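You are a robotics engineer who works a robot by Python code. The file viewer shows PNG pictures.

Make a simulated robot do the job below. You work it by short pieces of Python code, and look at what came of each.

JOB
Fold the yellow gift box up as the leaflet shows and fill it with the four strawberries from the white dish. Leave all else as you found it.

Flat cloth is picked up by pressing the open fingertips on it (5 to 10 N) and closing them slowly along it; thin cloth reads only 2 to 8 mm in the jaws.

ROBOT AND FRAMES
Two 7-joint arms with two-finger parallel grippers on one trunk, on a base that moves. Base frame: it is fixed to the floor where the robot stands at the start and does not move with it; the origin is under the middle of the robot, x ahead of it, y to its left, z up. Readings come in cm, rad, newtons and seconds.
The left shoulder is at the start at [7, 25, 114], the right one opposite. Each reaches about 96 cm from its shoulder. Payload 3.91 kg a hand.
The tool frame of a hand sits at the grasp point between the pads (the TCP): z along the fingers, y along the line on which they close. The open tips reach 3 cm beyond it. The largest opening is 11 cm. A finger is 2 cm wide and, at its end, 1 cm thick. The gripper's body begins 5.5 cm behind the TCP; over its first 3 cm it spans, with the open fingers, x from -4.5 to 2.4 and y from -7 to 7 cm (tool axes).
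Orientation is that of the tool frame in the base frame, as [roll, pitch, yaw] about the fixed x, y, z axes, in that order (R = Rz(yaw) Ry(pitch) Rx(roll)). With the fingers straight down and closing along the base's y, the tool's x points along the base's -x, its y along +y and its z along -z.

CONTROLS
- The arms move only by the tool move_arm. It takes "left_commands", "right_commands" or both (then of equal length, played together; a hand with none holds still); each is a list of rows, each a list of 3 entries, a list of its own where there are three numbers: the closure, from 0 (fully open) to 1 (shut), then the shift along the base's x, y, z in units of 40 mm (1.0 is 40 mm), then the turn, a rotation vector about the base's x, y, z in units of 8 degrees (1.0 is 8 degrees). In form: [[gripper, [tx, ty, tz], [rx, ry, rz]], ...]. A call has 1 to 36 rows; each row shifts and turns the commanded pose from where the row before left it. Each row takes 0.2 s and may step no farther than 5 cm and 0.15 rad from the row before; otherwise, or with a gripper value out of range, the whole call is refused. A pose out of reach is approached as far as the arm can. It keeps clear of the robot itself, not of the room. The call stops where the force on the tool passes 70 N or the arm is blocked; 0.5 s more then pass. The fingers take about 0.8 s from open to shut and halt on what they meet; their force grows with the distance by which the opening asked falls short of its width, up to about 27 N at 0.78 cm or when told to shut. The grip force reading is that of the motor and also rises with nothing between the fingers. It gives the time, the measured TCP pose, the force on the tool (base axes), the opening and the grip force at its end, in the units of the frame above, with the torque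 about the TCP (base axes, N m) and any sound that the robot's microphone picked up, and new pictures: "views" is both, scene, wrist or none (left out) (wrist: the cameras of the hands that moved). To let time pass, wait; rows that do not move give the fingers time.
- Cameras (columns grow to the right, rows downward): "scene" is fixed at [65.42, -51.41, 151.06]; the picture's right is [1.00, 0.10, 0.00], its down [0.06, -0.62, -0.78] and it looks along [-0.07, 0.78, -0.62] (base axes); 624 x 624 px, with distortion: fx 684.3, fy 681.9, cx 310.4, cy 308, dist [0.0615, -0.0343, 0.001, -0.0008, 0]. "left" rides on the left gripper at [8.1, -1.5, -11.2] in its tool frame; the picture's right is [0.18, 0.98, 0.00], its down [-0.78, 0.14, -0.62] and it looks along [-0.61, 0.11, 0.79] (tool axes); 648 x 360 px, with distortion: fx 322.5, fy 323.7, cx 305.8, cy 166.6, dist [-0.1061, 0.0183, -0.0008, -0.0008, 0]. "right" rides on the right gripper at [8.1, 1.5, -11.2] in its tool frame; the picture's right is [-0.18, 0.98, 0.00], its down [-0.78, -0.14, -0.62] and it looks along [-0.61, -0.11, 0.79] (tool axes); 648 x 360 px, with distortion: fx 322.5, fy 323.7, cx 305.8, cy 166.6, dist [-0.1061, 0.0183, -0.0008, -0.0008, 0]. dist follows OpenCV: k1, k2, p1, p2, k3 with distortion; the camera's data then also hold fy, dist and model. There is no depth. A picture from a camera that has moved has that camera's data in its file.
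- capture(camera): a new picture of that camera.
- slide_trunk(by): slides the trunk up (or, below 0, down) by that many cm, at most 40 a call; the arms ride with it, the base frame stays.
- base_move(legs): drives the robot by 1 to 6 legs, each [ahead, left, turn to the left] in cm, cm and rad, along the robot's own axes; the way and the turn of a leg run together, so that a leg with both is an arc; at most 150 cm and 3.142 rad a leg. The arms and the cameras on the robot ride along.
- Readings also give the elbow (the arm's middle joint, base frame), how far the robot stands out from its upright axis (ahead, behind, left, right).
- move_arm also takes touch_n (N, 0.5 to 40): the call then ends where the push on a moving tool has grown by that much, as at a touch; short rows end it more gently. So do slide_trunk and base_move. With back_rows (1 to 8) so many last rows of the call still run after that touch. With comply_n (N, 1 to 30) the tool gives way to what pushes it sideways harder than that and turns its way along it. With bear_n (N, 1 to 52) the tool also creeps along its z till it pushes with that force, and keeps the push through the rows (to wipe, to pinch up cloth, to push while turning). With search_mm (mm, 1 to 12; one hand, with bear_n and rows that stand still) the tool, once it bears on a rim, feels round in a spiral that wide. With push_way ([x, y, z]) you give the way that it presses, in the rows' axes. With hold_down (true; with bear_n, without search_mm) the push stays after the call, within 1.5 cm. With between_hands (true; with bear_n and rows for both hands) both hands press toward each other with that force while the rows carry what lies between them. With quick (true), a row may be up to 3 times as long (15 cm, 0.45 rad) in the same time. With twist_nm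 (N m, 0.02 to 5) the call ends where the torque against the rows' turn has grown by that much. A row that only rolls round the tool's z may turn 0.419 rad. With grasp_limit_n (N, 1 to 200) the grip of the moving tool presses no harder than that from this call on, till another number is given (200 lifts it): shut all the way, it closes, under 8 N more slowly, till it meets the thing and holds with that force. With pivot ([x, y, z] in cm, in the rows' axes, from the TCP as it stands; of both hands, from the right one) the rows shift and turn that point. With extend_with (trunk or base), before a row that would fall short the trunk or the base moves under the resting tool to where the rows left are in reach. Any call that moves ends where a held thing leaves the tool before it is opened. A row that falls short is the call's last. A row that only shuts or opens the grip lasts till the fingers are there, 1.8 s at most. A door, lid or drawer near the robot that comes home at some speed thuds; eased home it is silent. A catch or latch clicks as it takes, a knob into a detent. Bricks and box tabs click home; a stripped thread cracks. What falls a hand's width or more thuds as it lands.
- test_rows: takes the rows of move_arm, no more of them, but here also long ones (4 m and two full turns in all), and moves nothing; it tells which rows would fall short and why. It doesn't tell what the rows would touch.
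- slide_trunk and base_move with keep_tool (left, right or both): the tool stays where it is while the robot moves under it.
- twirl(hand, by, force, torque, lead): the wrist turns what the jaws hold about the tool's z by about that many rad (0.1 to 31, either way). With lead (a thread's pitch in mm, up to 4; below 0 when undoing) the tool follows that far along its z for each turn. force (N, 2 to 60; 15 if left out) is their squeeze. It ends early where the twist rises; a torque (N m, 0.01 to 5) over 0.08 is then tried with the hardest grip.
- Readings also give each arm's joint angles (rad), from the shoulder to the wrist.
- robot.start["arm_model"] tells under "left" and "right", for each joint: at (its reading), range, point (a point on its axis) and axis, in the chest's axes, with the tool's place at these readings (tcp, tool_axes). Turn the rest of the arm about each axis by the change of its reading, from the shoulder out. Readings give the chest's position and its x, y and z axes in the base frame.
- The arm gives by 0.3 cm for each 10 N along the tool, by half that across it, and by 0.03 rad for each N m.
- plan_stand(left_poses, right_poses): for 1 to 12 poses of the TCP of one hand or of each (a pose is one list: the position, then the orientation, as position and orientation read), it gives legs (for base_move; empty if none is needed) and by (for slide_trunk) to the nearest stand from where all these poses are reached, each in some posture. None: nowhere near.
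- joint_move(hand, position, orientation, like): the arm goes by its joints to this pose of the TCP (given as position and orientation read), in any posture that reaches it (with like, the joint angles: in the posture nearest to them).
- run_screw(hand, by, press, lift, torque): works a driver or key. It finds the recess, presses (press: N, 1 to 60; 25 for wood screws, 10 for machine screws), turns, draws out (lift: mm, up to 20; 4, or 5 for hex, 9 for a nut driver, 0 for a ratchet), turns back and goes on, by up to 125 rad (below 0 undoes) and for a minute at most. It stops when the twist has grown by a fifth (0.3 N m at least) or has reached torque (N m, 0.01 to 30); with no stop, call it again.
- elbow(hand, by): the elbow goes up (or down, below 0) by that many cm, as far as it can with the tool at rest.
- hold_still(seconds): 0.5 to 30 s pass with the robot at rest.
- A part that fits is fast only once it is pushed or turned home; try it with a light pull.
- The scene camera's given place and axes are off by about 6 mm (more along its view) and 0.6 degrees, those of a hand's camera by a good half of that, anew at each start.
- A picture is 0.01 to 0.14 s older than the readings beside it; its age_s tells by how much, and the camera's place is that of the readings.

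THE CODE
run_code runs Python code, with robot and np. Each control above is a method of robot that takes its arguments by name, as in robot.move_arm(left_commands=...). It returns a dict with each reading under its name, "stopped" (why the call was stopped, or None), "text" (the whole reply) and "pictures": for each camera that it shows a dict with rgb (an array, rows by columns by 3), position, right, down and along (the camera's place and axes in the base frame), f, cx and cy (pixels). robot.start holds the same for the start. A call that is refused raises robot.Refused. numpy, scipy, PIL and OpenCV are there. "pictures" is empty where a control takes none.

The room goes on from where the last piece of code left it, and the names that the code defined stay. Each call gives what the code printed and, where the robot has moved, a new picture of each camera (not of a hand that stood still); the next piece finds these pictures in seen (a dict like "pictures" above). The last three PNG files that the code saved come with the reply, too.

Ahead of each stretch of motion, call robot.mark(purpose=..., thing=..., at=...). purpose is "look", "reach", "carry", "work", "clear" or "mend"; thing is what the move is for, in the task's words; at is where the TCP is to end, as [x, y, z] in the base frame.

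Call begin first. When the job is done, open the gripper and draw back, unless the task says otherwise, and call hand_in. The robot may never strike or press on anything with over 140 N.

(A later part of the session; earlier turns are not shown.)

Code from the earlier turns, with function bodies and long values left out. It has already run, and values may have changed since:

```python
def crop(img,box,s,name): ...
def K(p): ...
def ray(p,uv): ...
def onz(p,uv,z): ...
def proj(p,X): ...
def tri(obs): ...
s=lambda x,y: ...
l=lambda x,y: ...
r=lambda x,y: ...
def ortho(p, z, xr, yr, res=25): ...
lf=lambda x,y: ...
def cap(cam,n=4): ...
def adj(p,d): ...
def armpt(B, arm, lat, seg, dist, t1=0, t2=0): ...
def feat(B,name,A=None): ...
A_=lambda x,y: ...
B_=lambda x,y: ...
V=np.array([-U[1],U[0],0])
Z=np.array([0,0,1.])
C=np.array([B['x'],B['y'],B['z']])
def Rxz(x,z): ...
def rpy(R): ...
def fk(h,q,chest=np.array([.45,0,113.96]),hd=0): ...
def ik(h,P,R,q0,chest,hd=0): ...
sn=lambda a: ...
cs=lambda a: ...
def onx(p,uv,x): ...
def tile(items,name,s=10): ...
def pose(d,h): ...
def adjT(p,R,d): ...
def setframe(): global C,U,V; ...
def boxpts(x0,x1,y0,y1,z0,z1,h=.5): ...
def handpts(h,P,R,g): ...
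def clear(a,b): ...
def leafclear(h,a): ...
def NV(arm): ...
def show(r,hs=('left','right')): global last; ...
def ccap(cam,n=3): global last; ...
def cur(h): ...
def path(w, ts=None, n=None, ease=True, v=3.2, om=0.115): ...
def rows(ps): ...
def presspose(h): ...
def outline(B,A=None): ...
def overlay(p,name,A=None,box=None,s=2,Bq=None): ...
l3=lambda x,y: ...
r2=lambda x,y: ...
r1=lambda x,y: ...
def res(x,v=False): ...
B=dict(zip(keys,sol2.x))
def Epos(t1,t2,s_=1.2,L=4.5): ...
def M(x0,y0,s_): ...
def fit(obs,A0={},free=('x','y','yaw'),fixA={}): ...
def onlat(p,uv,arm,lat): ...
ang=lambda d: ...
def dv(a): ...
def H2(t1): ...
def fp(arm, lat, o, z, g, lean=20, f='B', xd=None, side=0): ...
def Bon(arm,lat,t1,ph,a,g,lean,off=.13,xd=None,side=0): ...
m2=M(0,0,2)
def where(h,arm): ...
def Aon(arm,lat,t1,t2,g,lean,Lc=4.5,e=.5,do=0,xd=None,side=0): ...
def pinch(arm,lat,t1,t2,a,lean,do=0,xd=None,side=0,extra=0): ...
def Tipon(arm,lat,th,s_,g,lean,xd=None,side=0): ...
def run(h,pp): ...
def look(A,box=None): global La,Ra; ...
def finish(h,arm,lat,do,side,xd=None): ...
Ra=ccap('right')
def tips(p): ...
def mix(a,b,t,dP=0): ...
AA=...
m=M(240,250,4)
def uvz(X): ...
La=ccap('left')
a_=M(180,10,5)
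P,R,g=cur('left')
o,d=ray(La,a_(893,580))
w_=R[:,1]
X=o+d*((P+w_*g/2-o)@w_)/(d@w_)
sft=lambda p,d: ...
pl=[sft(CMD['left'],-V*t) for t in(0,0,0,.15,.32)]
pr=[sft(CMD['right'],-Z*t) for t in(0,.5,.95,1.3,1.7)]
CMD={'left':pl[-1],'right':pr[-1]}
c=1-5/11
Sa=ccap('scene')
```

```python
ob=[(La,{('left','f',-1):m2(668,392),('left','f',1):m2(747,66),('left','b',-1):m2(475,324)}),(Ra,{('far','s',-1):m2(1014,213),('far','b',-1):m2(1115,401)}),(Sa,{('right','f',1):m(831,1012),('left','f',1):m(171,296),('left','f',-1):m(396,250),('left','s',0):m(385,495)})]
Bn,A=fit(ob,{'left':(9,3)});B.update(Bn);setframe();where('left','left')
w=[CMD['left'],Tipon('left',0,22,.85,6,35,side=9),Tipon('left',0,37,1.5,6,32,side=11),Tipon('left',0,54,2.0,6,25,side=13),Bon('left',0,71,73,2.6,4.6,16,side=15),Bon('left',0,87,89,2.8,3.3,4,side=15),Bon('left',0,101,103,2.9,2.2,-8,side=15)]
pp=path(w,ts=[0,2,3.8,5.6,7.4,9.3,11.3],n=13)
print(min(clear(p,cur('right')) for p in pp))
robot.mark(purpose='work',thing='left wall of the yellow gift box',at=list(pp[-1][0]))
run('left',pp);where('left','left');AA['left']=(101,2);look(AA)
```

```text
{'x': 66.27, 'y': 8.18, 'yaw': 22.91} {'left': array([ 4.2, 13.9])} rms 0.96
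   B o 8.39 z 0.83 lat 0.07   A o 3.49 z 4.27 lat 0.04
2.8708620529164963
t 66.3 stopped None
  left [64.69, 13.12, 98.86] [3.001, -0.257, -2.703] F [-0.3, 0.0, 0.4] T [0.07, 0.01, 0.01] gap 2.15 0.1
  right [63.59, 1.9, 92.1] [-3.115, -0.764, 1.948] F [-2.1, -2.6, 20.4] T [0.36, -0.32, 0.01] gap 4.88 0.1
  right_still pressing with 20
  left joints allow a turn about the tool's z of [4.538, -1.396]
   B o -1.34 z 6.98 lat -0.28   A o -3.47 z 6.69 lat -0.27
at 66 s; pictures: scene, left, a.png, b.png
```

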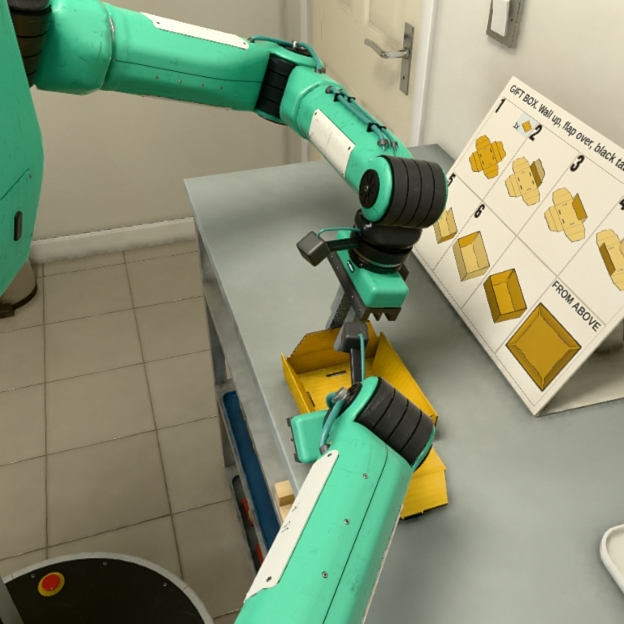

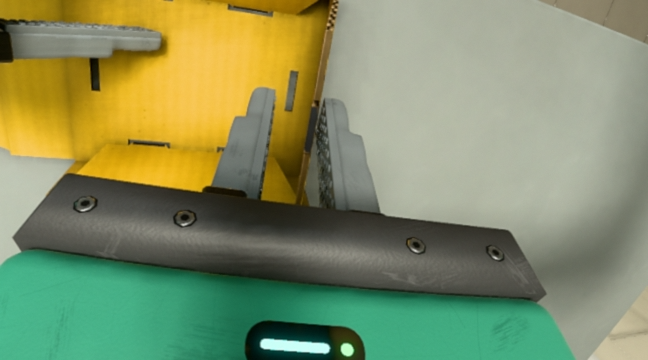

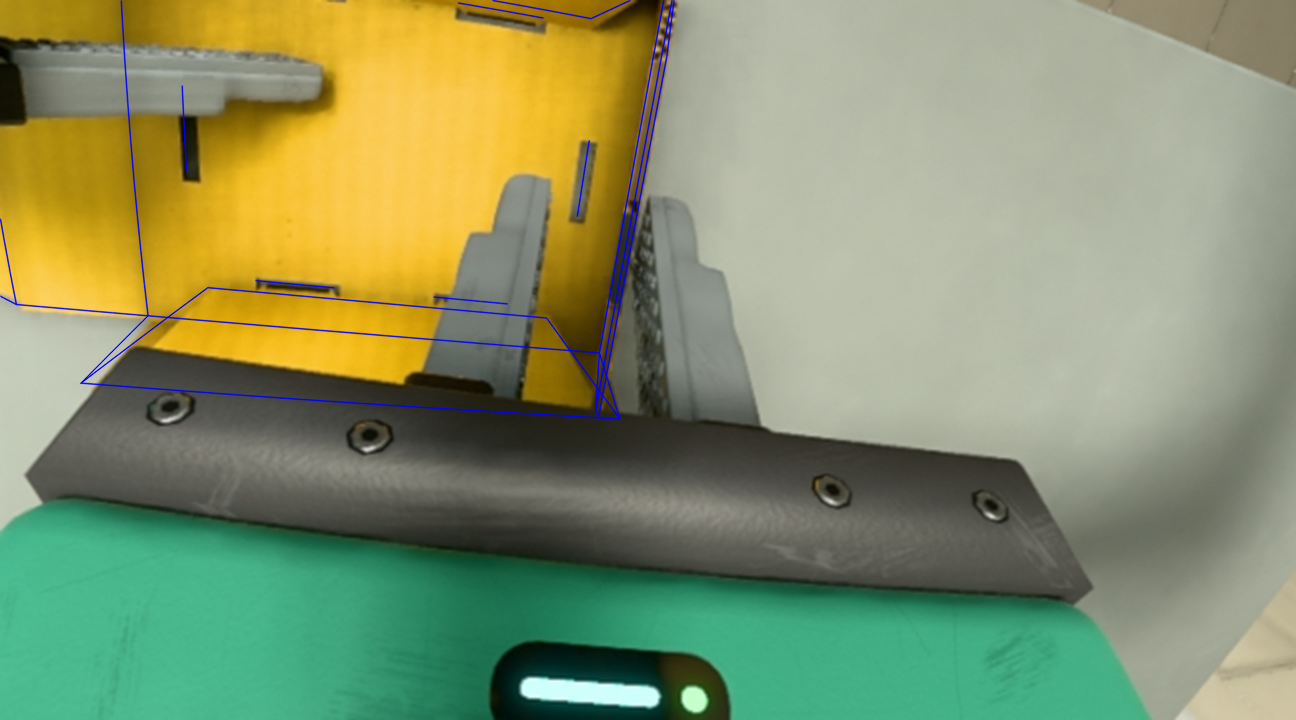

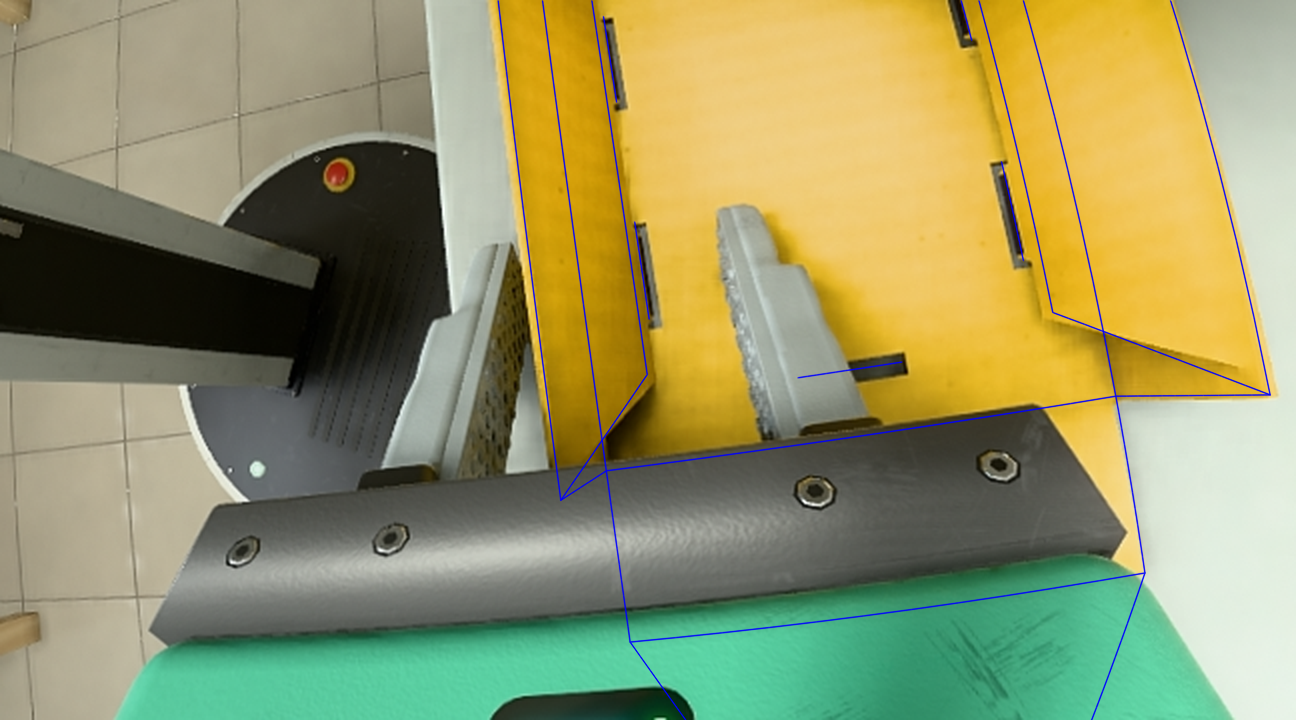

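```python
sd=19
w=[CMD['left'],Bon('left',.4,98,101,1.6,1.4,-10,.3,side=17),Bon('left',.5,86,103,1.4,.6,-14,.3,side=sd),Bon('left',.5,66,109,1.45,.6,-20,.3,side=sd),Bon('left',.5,48,113,1.5,.6,-24,.3,side=sd),Bon('left',.5,34,116,1.55,.6,-28,.3,side=sd)]
pb=path(w,ts=[0,1.5,3,5,6.8,8.3],n=9);pb=[(p[0],p[1],g) for p,g in zip(pb,[2.2,1.8,1.3]+[.6]*7)]
w=[pb[-1],fp('left',.5,1.5,4.6,2.6,-21,'A',side=18),fp('left',.3,1.3,8.3,4,0,'A',side=12)]
pc=path(w,ts=[0,1.5,5],n=5)
pp=pb+[pb[-1]]+pc[1:]
cl=[round(float(clear(p,cur('right'))),1) for p in pp];print(cl)
t=robot.test_rows(left_commands=rows(pp))['text'];print(t)
if min(cl)>2.5 and 'every' in t:
    robot.mark(purpose='work',thing='left flap of the yellow gift box',at=list(pb[-1][0]))
    run('left',pb);where('left','left')
    robot.mark(purpose='reach',thing='left flap of the yellow gift box',at=list(pc[-1][0]))
    run('left',[CMD['left']]+pc[1:]);where('left','left');AA['left']=(51,32);look(AA);crop(La['rgb'],(200,0,420,220),5,'b.png');Sa=ccap('scene');overlay(Sa,'c.png',AA,(240,250,540,530),4)
```

```text
[3.0, 3.4, 4.3, 4.9, 5.2, 5.0, 4.8, 4.5, 3.8, 3.3, 3.3, 4.4, 6.0, 7.1, 8.7, 9.6]
every row is in reach
t 68.7 stopped stopped in row 9 (left hand): the held thing left the tool; the commanded pose is now the measured one
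  left [63.75, 17.62, 95.35] [2.638, -0.293, -2.584] F [0.8, -0.8, 1.2] T [-0.07, -0.01, -0.02] gap 0.62 1.6
  right [63.59, 1.9, 92.1] [-3.117, -0.766, 1.949] F [-2.5, -2.0, 19.6] T [0.41, -0.3, 0.05] gap 4.88 0.1
  right_still pressing with 20
  left joints allow a turn about the tool's z of [4.538, -1.222]
  stopped in row 9 (left hand) the held thing left the tool; the commanded pose is now the measured one
t 69.2 stopped None
  left [63.92, 17.31, 95.57] [2.63, -0.291, -2.585] F [-1.6, -2.4, 0.8] T [-0.04, -0.02, 0.01] gap 0.61 1.3
  right [63.59, 1.91, 92.1] [-3.117, -0.766, 1.949] F [-2.9, -2.1, 19.8] T [0.4, -0.27, 0.04] gap 4.88 0.0
  right_still pressing with 20
  left joints allow a turn about the tool's z of [4.538, -1.396]
   B o 2.94 z 4.04 lat 0.45   A o 2.40 z 3.75 lat 0.45
t 70.6 stopped None
  left [62.8, 18.77, 100.5] [3.14, -0.211, -2.746] F [-0.8, 0.1, -0.5] T [-0.04, -0.02, -0.03] gap 3.93 0.1
  right [63.61, 1.92, 92.1] [-3.114, -0.762, 1.947] F [-4.1, -1.9, 20.2] T [0.39, -0.28, -0.03] gap 4.89 0.0
  right_still pressing with 20
  left joints allow a turn about the tool's z of [4.538, -1.396]
   B o 5.13 z 8.42 lat 0.33   A o 1.20 z 8.41 lat 0.31
at 71 s; pictures: scene, left, a.png, b.png, c.png
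```

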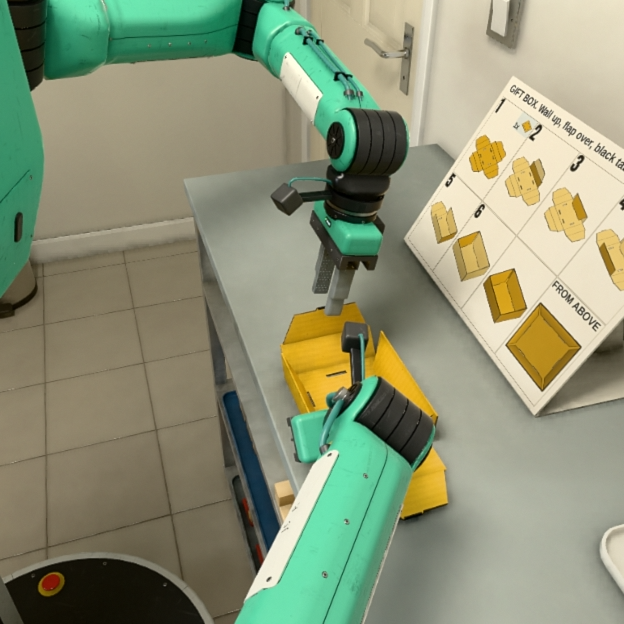

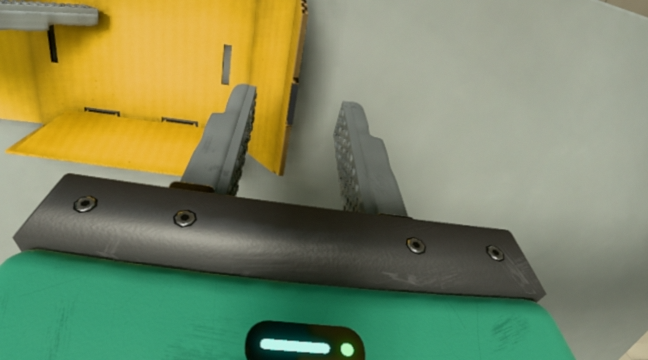

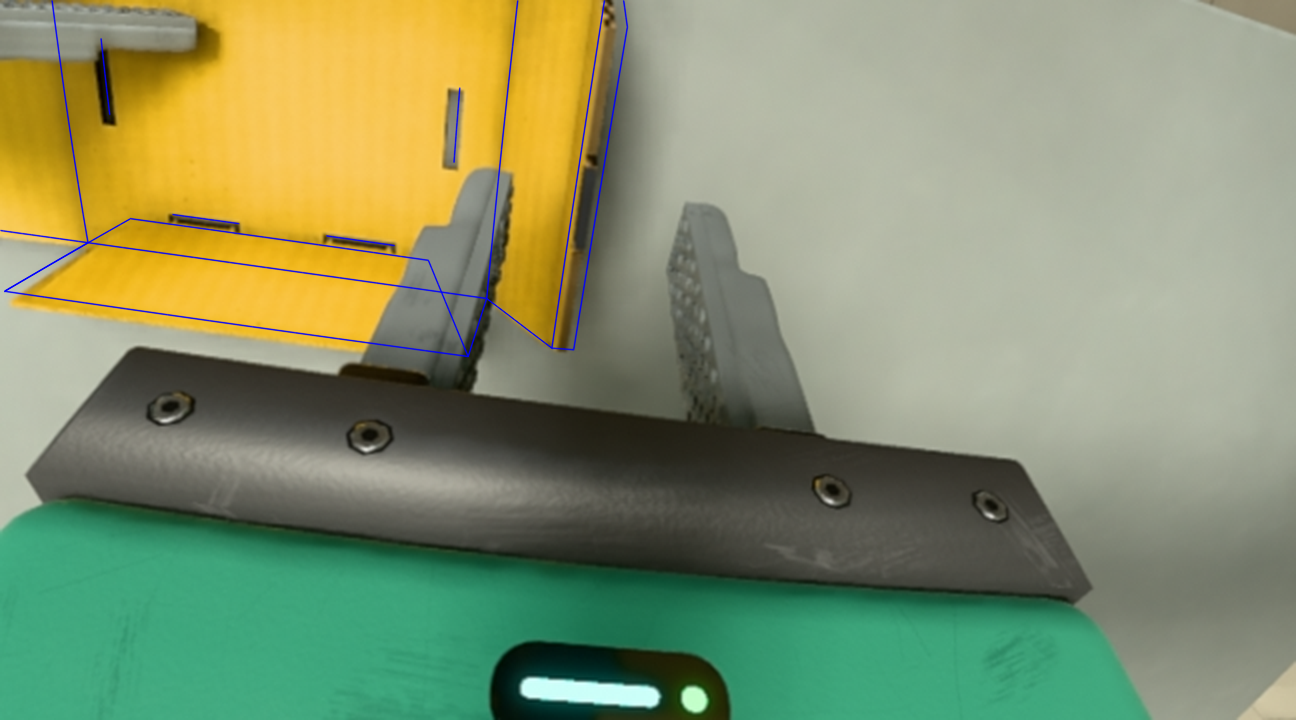

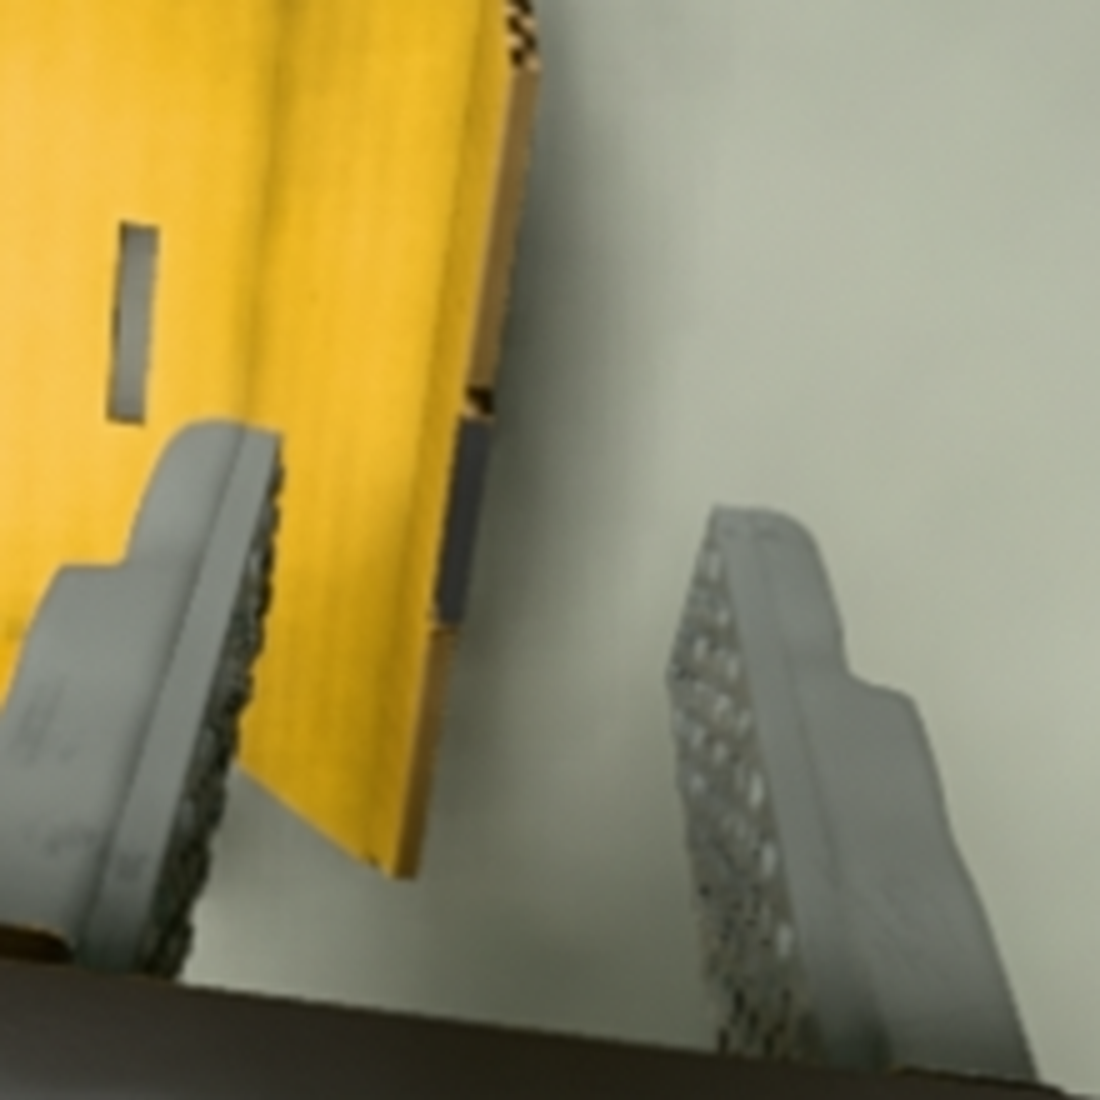

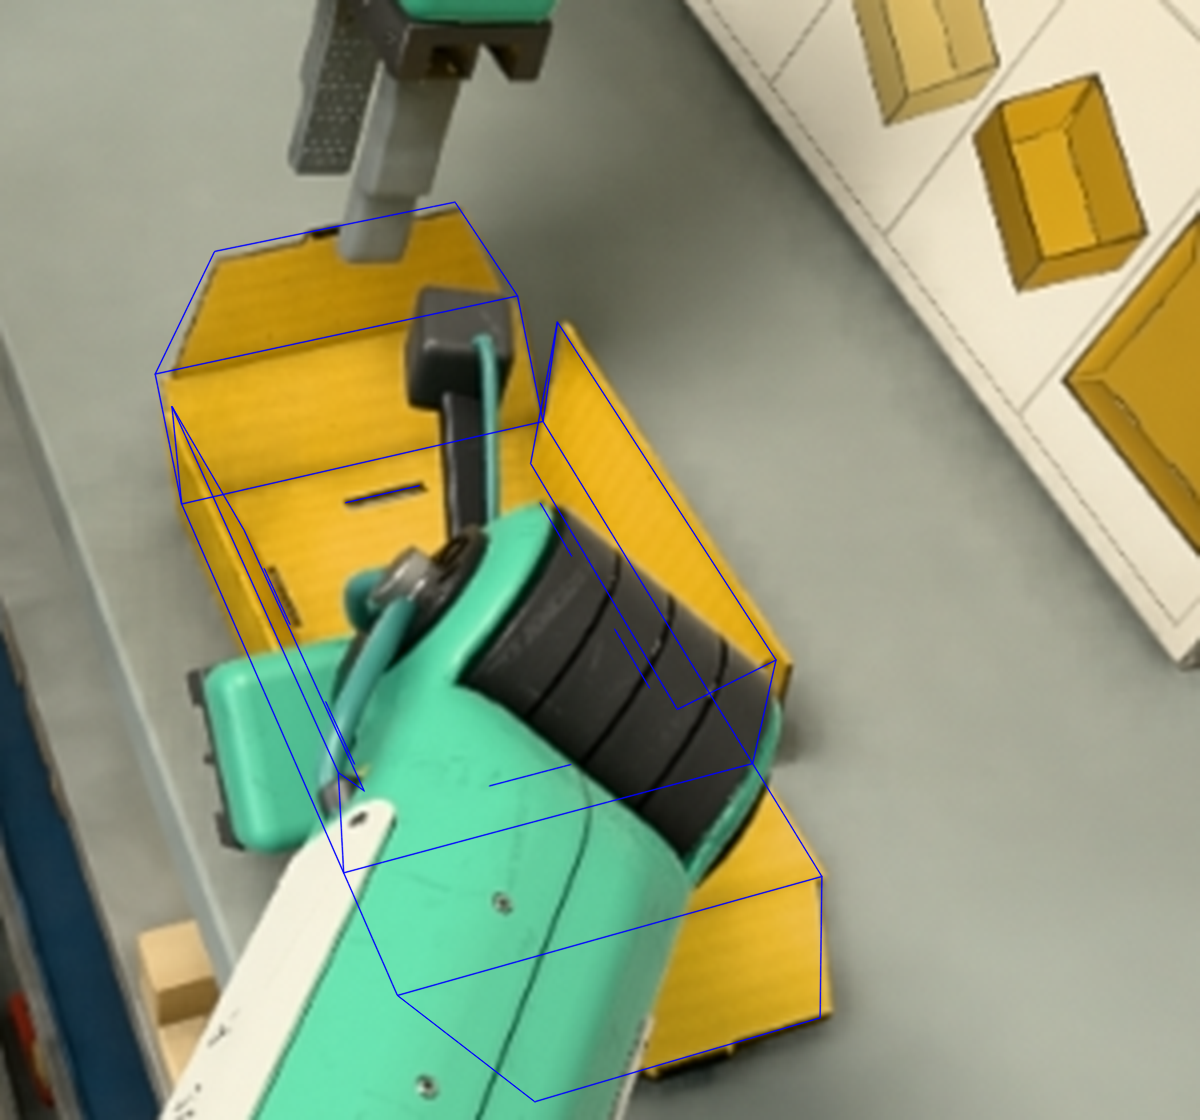

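```python
a_=M(200,0,5)
tb=(onlat(La,a_(477,420),'left',-.95)+onlat(La,a_(448,622),'left',1.05))/2;f1=onlat(La,a_(281,431),'left',-.65);f2=onlat(La,a_(711,506),'left',-.65);print(tb,f1,f2)
to=tb[0]+(5.13+1.2)/2-(f1[0]+f2[0])/2;print(to)
a=cur('left');a=((a[0]+CMD['left'][0])/2,CMD['left'][1],4.)
pp=path([a,fp('left',.1,to+.58,8.45,5.2,15,'A',side=9)],n=4)
robot.mark(purpose='reach',thing='left flap of the yellow gift box',at=list(pp[-1][0]))
run('left',pp);where('left','left');La=ccap('left');crop(La['rgb'],(150,20,370,220),6,'a.png')
```

```text
[2.95 8.11] [1.15 8.47] [5.19 8.69]
2.941185899756178
t 71.8 stopped None
  left [61.0, 21.8, 99.91] [-2.88, -0.148, -2.781] F [0.3, 0.2, -0.4] T [0.0, 0.02, 0.0] gap 5.03 0.1
  right [63.61, 1.92, 92.1] [-3.114, -0.762, 1.947] F [-2.3, -3.1, 18.8] T [0.35, -0.31, 0.04] gap 4.89 0.2
  right_still pressing with 20
  left joints allow a turn about the tool's z of [4.363, -1.571]
   B o 8.35 z 7.25 lat 0.01   A o 3.49 z 8.53 lat 0.01
at 72 s; pictures: scene, left, a.png
```

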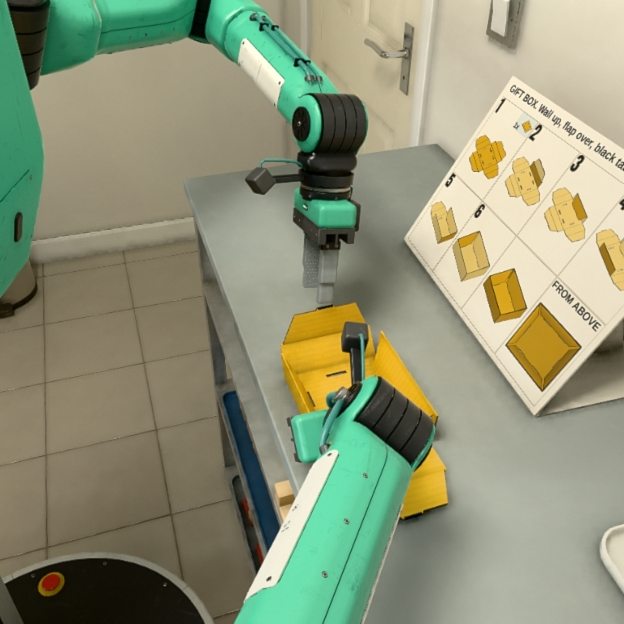

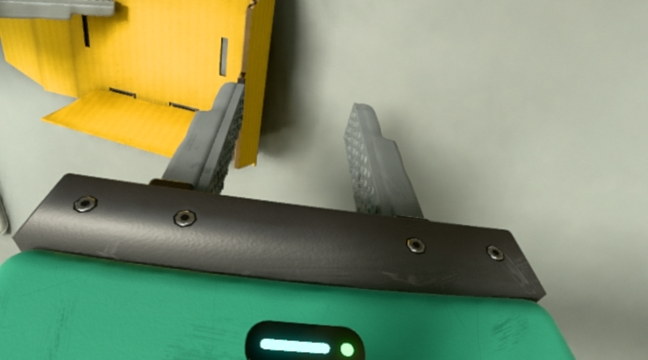

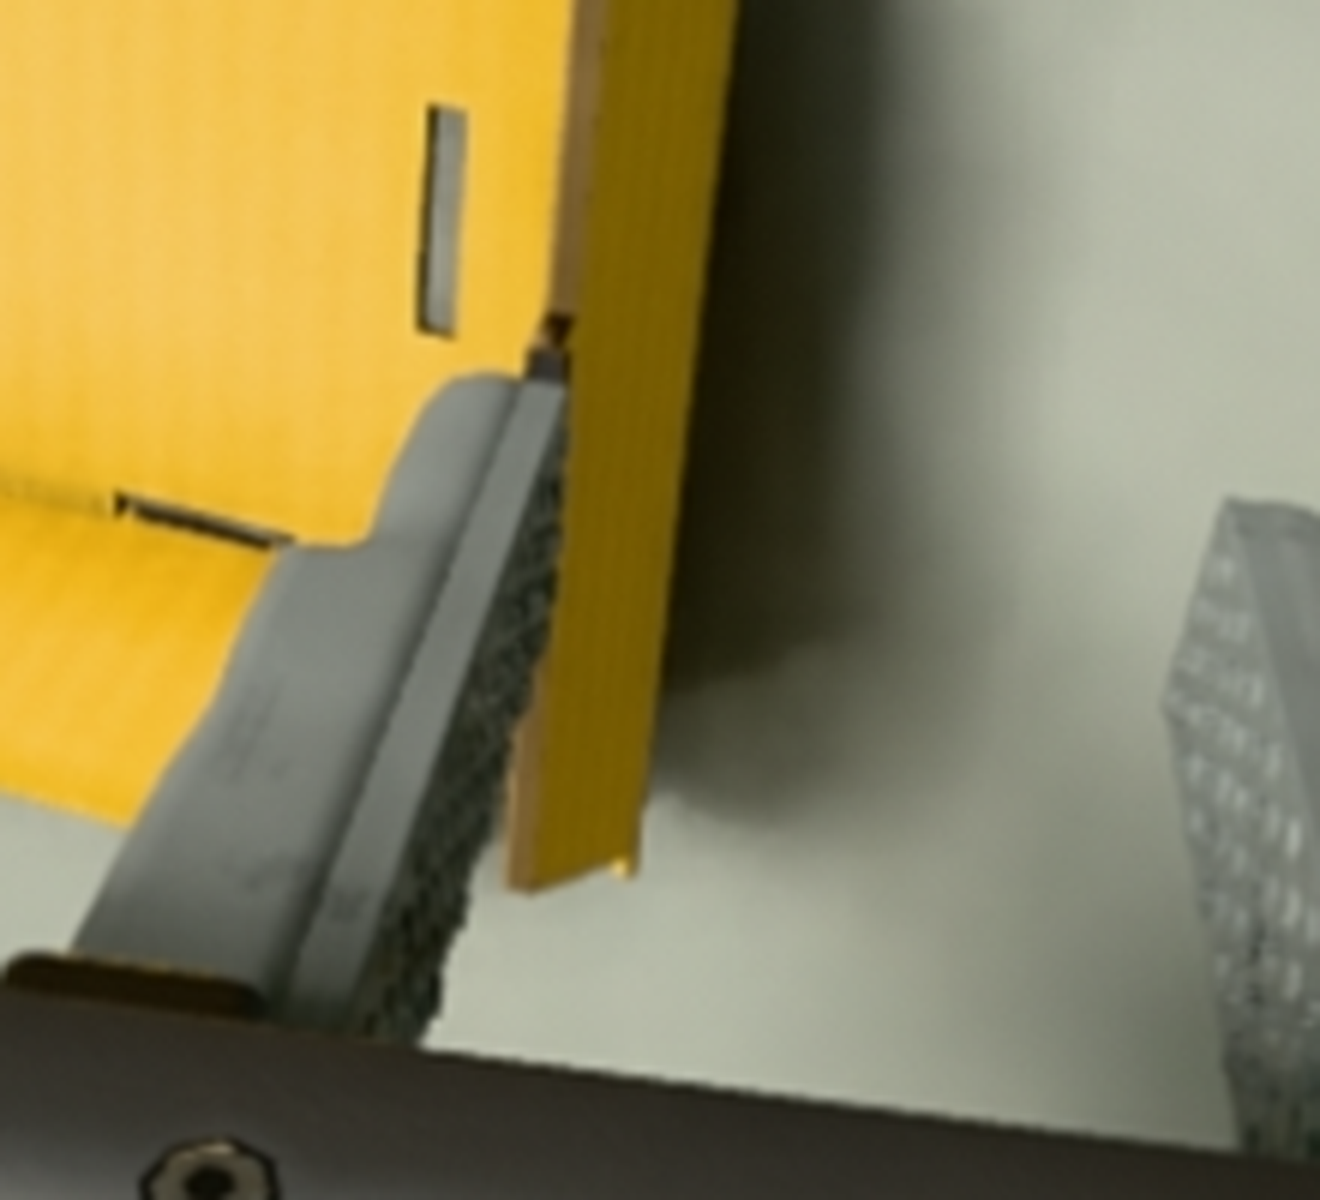

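```python
a=cur('left');a=(a[0],a[1],5.2)
w=[a]+[Aon('left',0,t1,t2,5.2,lam,Lc=4.58,e=.48,do=0,side=9) for t1,t2,lam in[(51,36,15),(54,46,15),(61,60,14),(69,77,12),(78,94,12)]]
pp=path(w,ts=[0,1.5,3.2,5.2,7.3,9.3],n=10)
print(min(clear(p,cur('right')) for p in pp))
robot.mark(purpose='work',thing='left flap of the yellow gift box',at=list(pp[-1][0]))
run('left',pp);where('left','left');AA['left']=(78,94);La=ccap('left');overlay(La,'a.png',AA)
```

```text
6.946917168789978
t 74.1 stopped None
  left [63.56, 15.94, 96.27] [-2.927, -0.154, -2.776] F [0.2, -1.2, 1.9] T [-0.08, -0.05, -0.02] gap 5.32 0.5
  right [63.6, 1.92, 92.1] [-3.114, -0.764, 1.948] F [-1.8, -3.0, 19.9] T [0.4, -0.32, -0.01] gap 4.9 0.0
  right_still pressing with 20
  left joints allow a turn about the tool's z of [4.363, -1.571]
   B o 2.25 z 3.66 lat 0.07   A o -2.95 z 4.78 lat 0.07
at 74 s; pictures: scene, left, a.png
```

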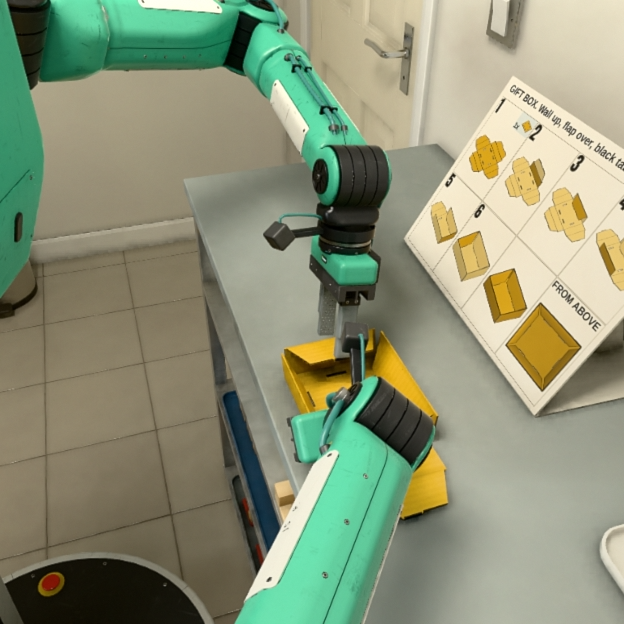

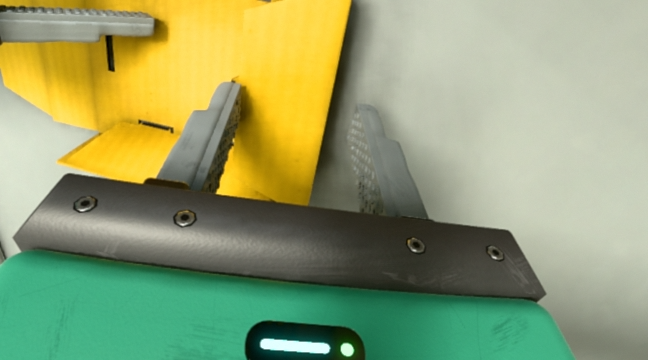

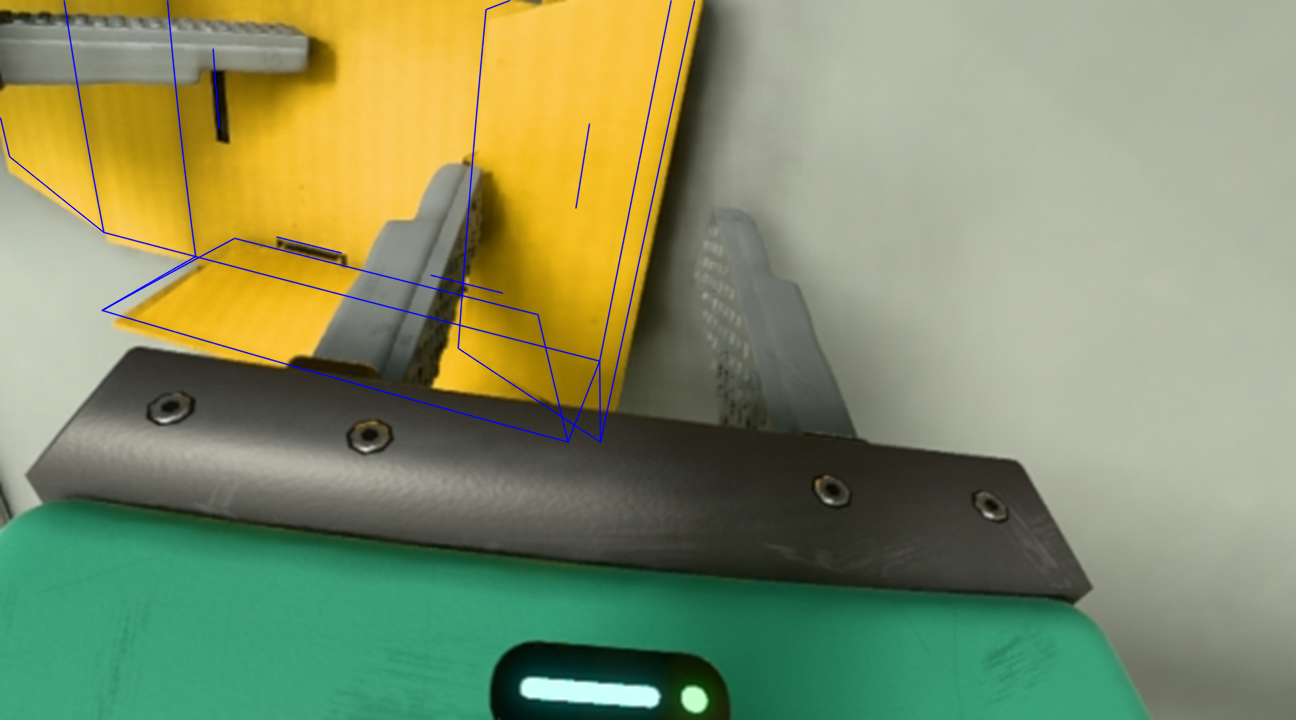

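```python
def rebase(h,g=None):
    P,R,g0=cur(h);CMD[h]=(P-.04*np.array(last[h+'_contact_force']),R,CMD[h][2] if g is None else g)
def finish(h,arm,lat,do,side,xd=None):
    w=[CMD[h]]+[pinch(arm,lat,*q[:4],do=do+q[4],side=side,xd=xd) for q in[(83,107,3.92,13,0),(87,124,3.6,15,0),(89,139,3.3,16,-.05),(90,150,3.1,16,-.12)]]+[fp(arm,lat,-.07+do,1.25,1.26,14,'B',side=side,xd=xd)]
    pp=path(w,ts=[0,2.5,5,7.5,9.5,11.5],n=12)
    pp[-2]=(pp[-2][0],pp[-2][1],1.42);pp[-1]=(pp[-1][0],pp[-1][1],1.02);return pp+[pp[-1]]
rebase('left')
pp=finish('left','left',0,-.05,9);print([round(float(p[2]),2) for p in pp],min(clear(p,cur('right')) for p in pp))
robot.mark(purpose='work',thing='left flap of the yellow gift box',at=list(pp[-1][0]))
run('left',pp);where('left','left');AA['left']=(87,160);La=ccap('left');Sa=ccap('scene');overlay(La,'a.png',AA);crop(Sa['rgb'],(270,310,460,450),7,'b.png')
```

```text
[5.2, 4.89, 4.33, 3.9, 3.6, 3.34, 3.03, 2.7, 2.37, 2.05, 1.73, 1.42, 1.02, 1.02] 6.093459441455272
t 76.8 stopped None
  left [63.73, 15.72, 94.15] [-2.89, -0.154, -2.779] F [-4.4, 4.1, 16.5] T [-0.14, -0.04, 0.01] gap 1.64 25.2
  right [63.59, 1.92, 92.1] [-3.116, -0.759, 1.947] F [-1.0, -3.7, 18.4] T [0.34, -0.33, -0.05] gap 4.9 0.1
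  right_still pressing with 20
  left joints allow a turn about the tool's z of [4.363, -1.571]
   B o 0.08 z 1.92 lat 0.14   A o -1.51 z 2.33 lat 0.14
at 77 s; pictures: scene, left, a.png, b.png
```

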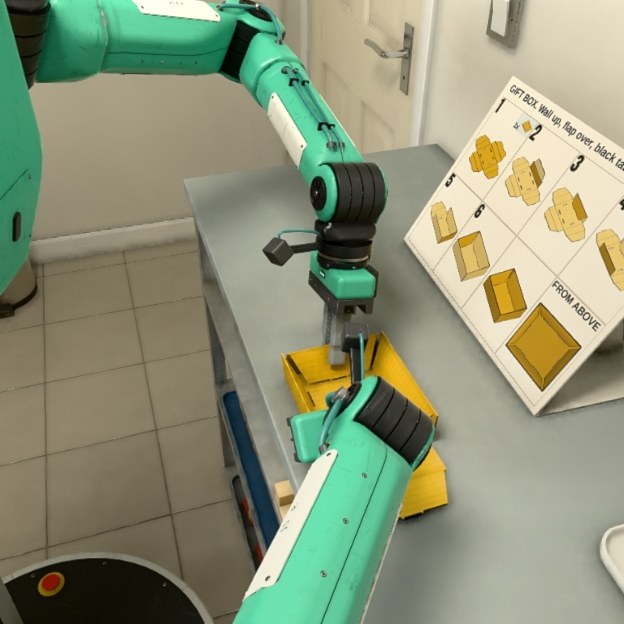

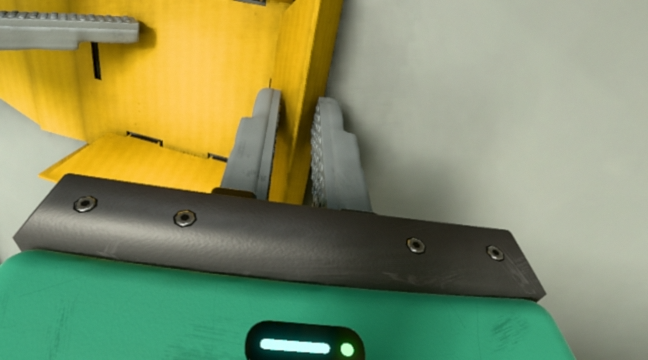

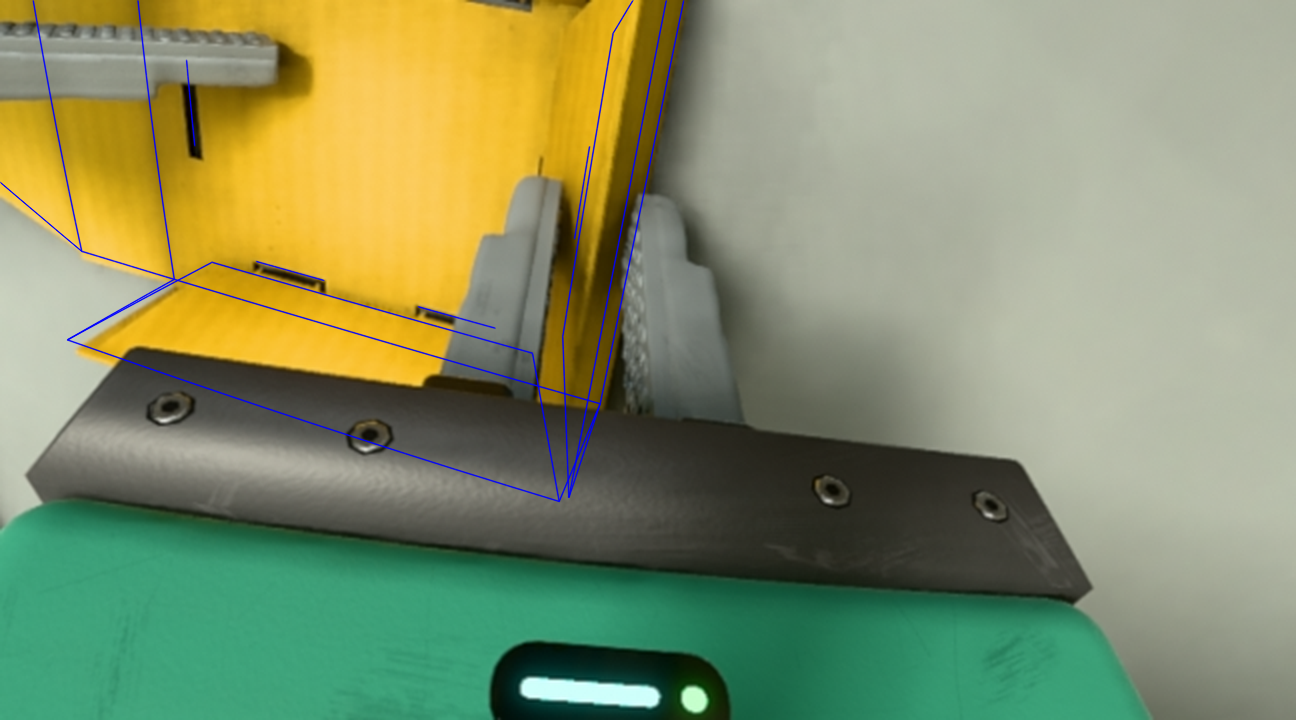

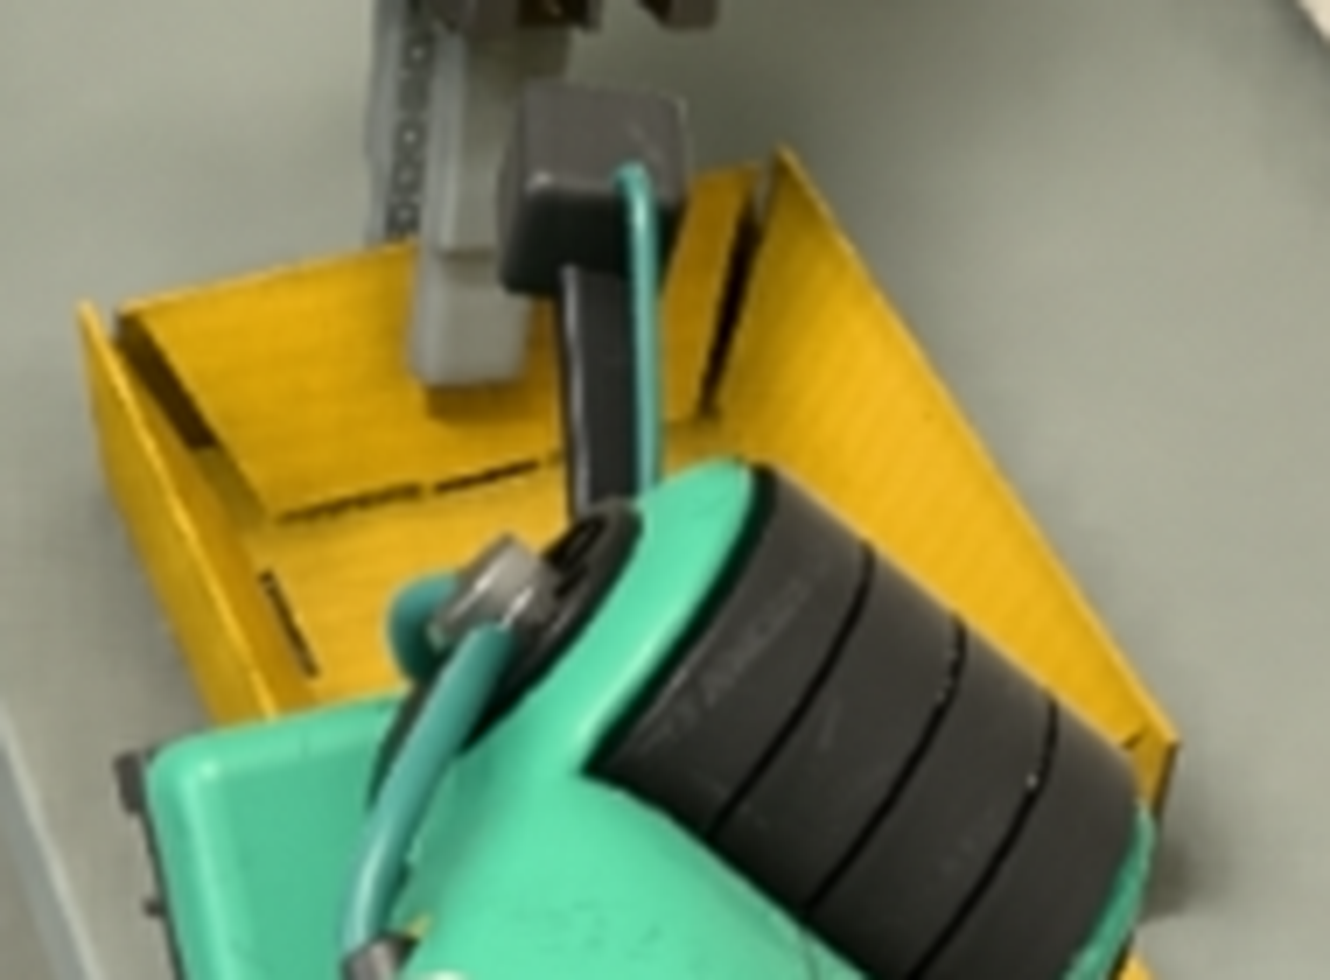

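```python
m=M(270,310,7)
print(onlat(La,m2(541,160),'left',-.9))
for nm,px,lat in(('h2',m(120,312),-6.15),('h2',m(760,166),6.2),('tip',m(272,517),-4.0),('tip',m(692,418),4.0)):
    o,d=ray(Sa,px);print(nm,[uvz(onz(Sa,px,C[2]+z))-[0,B['a'],0] for z in((4.25,) if nm=='h2' else (.3,.6,.9))])
X,e=tri([(La,m2(541,160)),(Sa,m(435,490))]);print(uvz(X)-[0,B['a'],0],e)
crop(La['rgb'],(220,0,380,130),8,'a.png')
```

```text
[-2.64  0.88]
h2 [array([-6.28, -0.58,  4.25])]
h2 [array([ 6.35, -0.45,  4.25])]
tip [array([-4.06, -2.65,  0.3 ]), array([-4.15, -2.94,  0.6 ]), array([-4.25, -3.23,  0.9 ])]
tip [array([ 4.3 , -2.62,  0.3 ]), array([ 4.16, -2.91,  0.6 ]), array([ 4.03, -3.2 ,  0.9 ])]
[-0.82 -2.82  0.21] [np.float64(0.104300938224477), np.float64(0.10430093822447177)]
at 77 s; pictures: a.png
```

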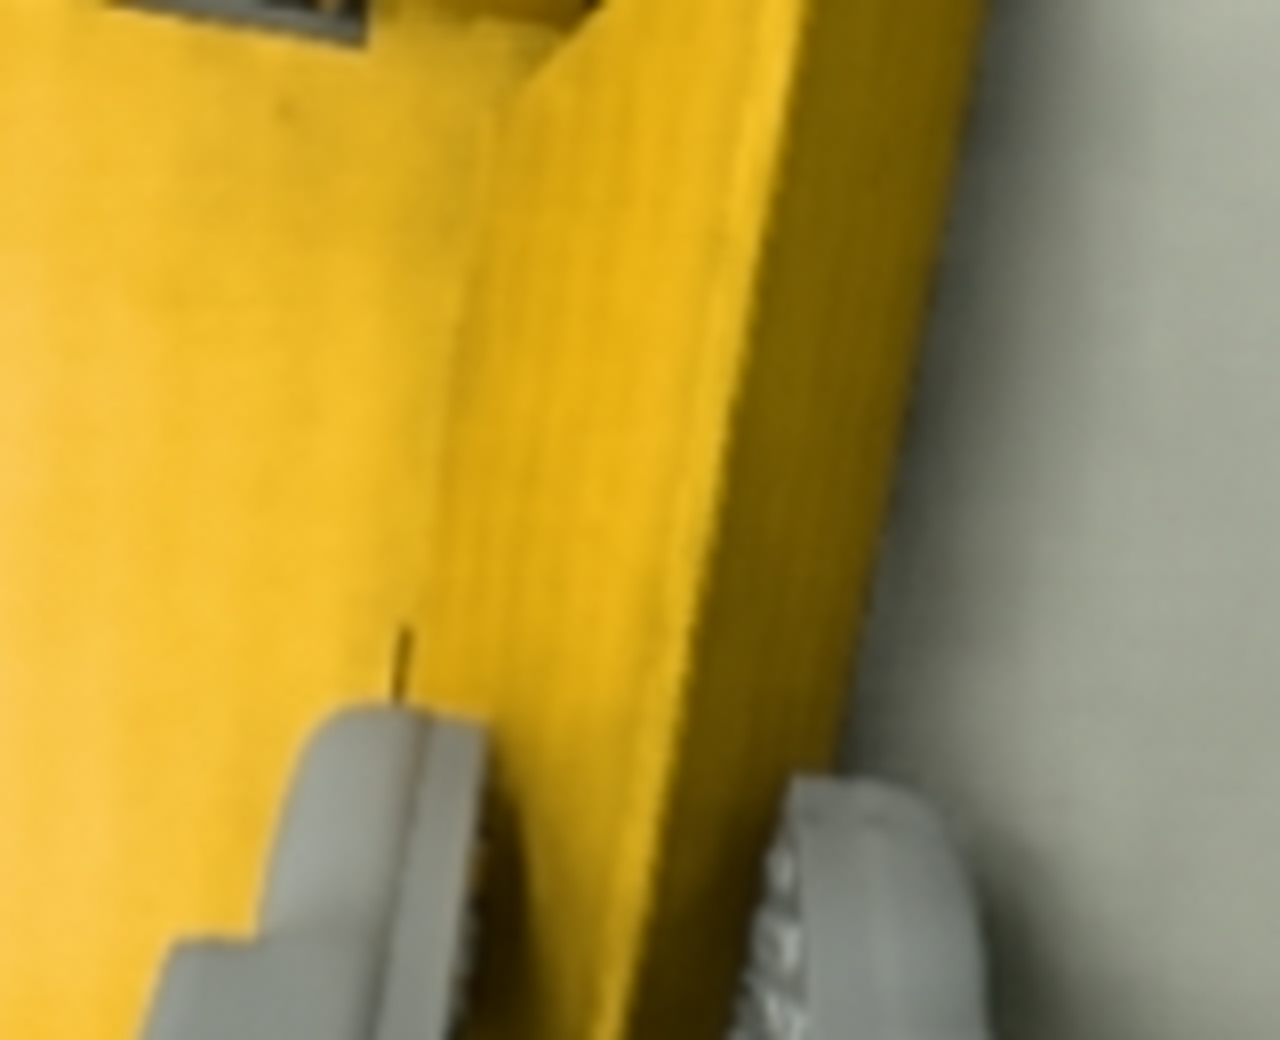

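```python
tg=fp('left',0,.25,1.65,1.15,21,'B',side=9)
pp=path([CMD['left'],tg],n=3,ease=False);pp=[(p[0],p[1],g) for p,g in zip(pp,[1.02,1.35,1.35,.92])];pp+=[pp[-1]]
robot.mark(purpose='work',thing='left flap of the yellow gift box',at=list(pp[-1][0]))
run('left',pp);where('left','left');La=ccap('left');Sa=ccap('scene');overlay(La,'a.png',AA);crop(Sa['rgb'],(270,310,460,450),7,'b.png')
```

```text
t 78.1 stopped None
  left [63.31, 16.41, 93.97] [-2.777, -0.15, -2.795] F [-2.5, 4.3, 6.2] T [0.16, 0.07, 0.07] gap 1.1 5.1
  right [63.62, 1.92, 92.11] [-3.114, -0.761, 1.945] F [-2.0, -4.0, 19.8] T [0.33, -0.29, -0.08] gap 4.88 0.1
  right_still pressing with 20
  left joints allow a turn about the tool's z of [4.363, -1.571]
  heard click
   B o 0.29 z 1.85 lat 0.02   A o -0.74 z 2.23 lat 0.02
at 78 s; pictures: scene, left, a.png, b.png
```

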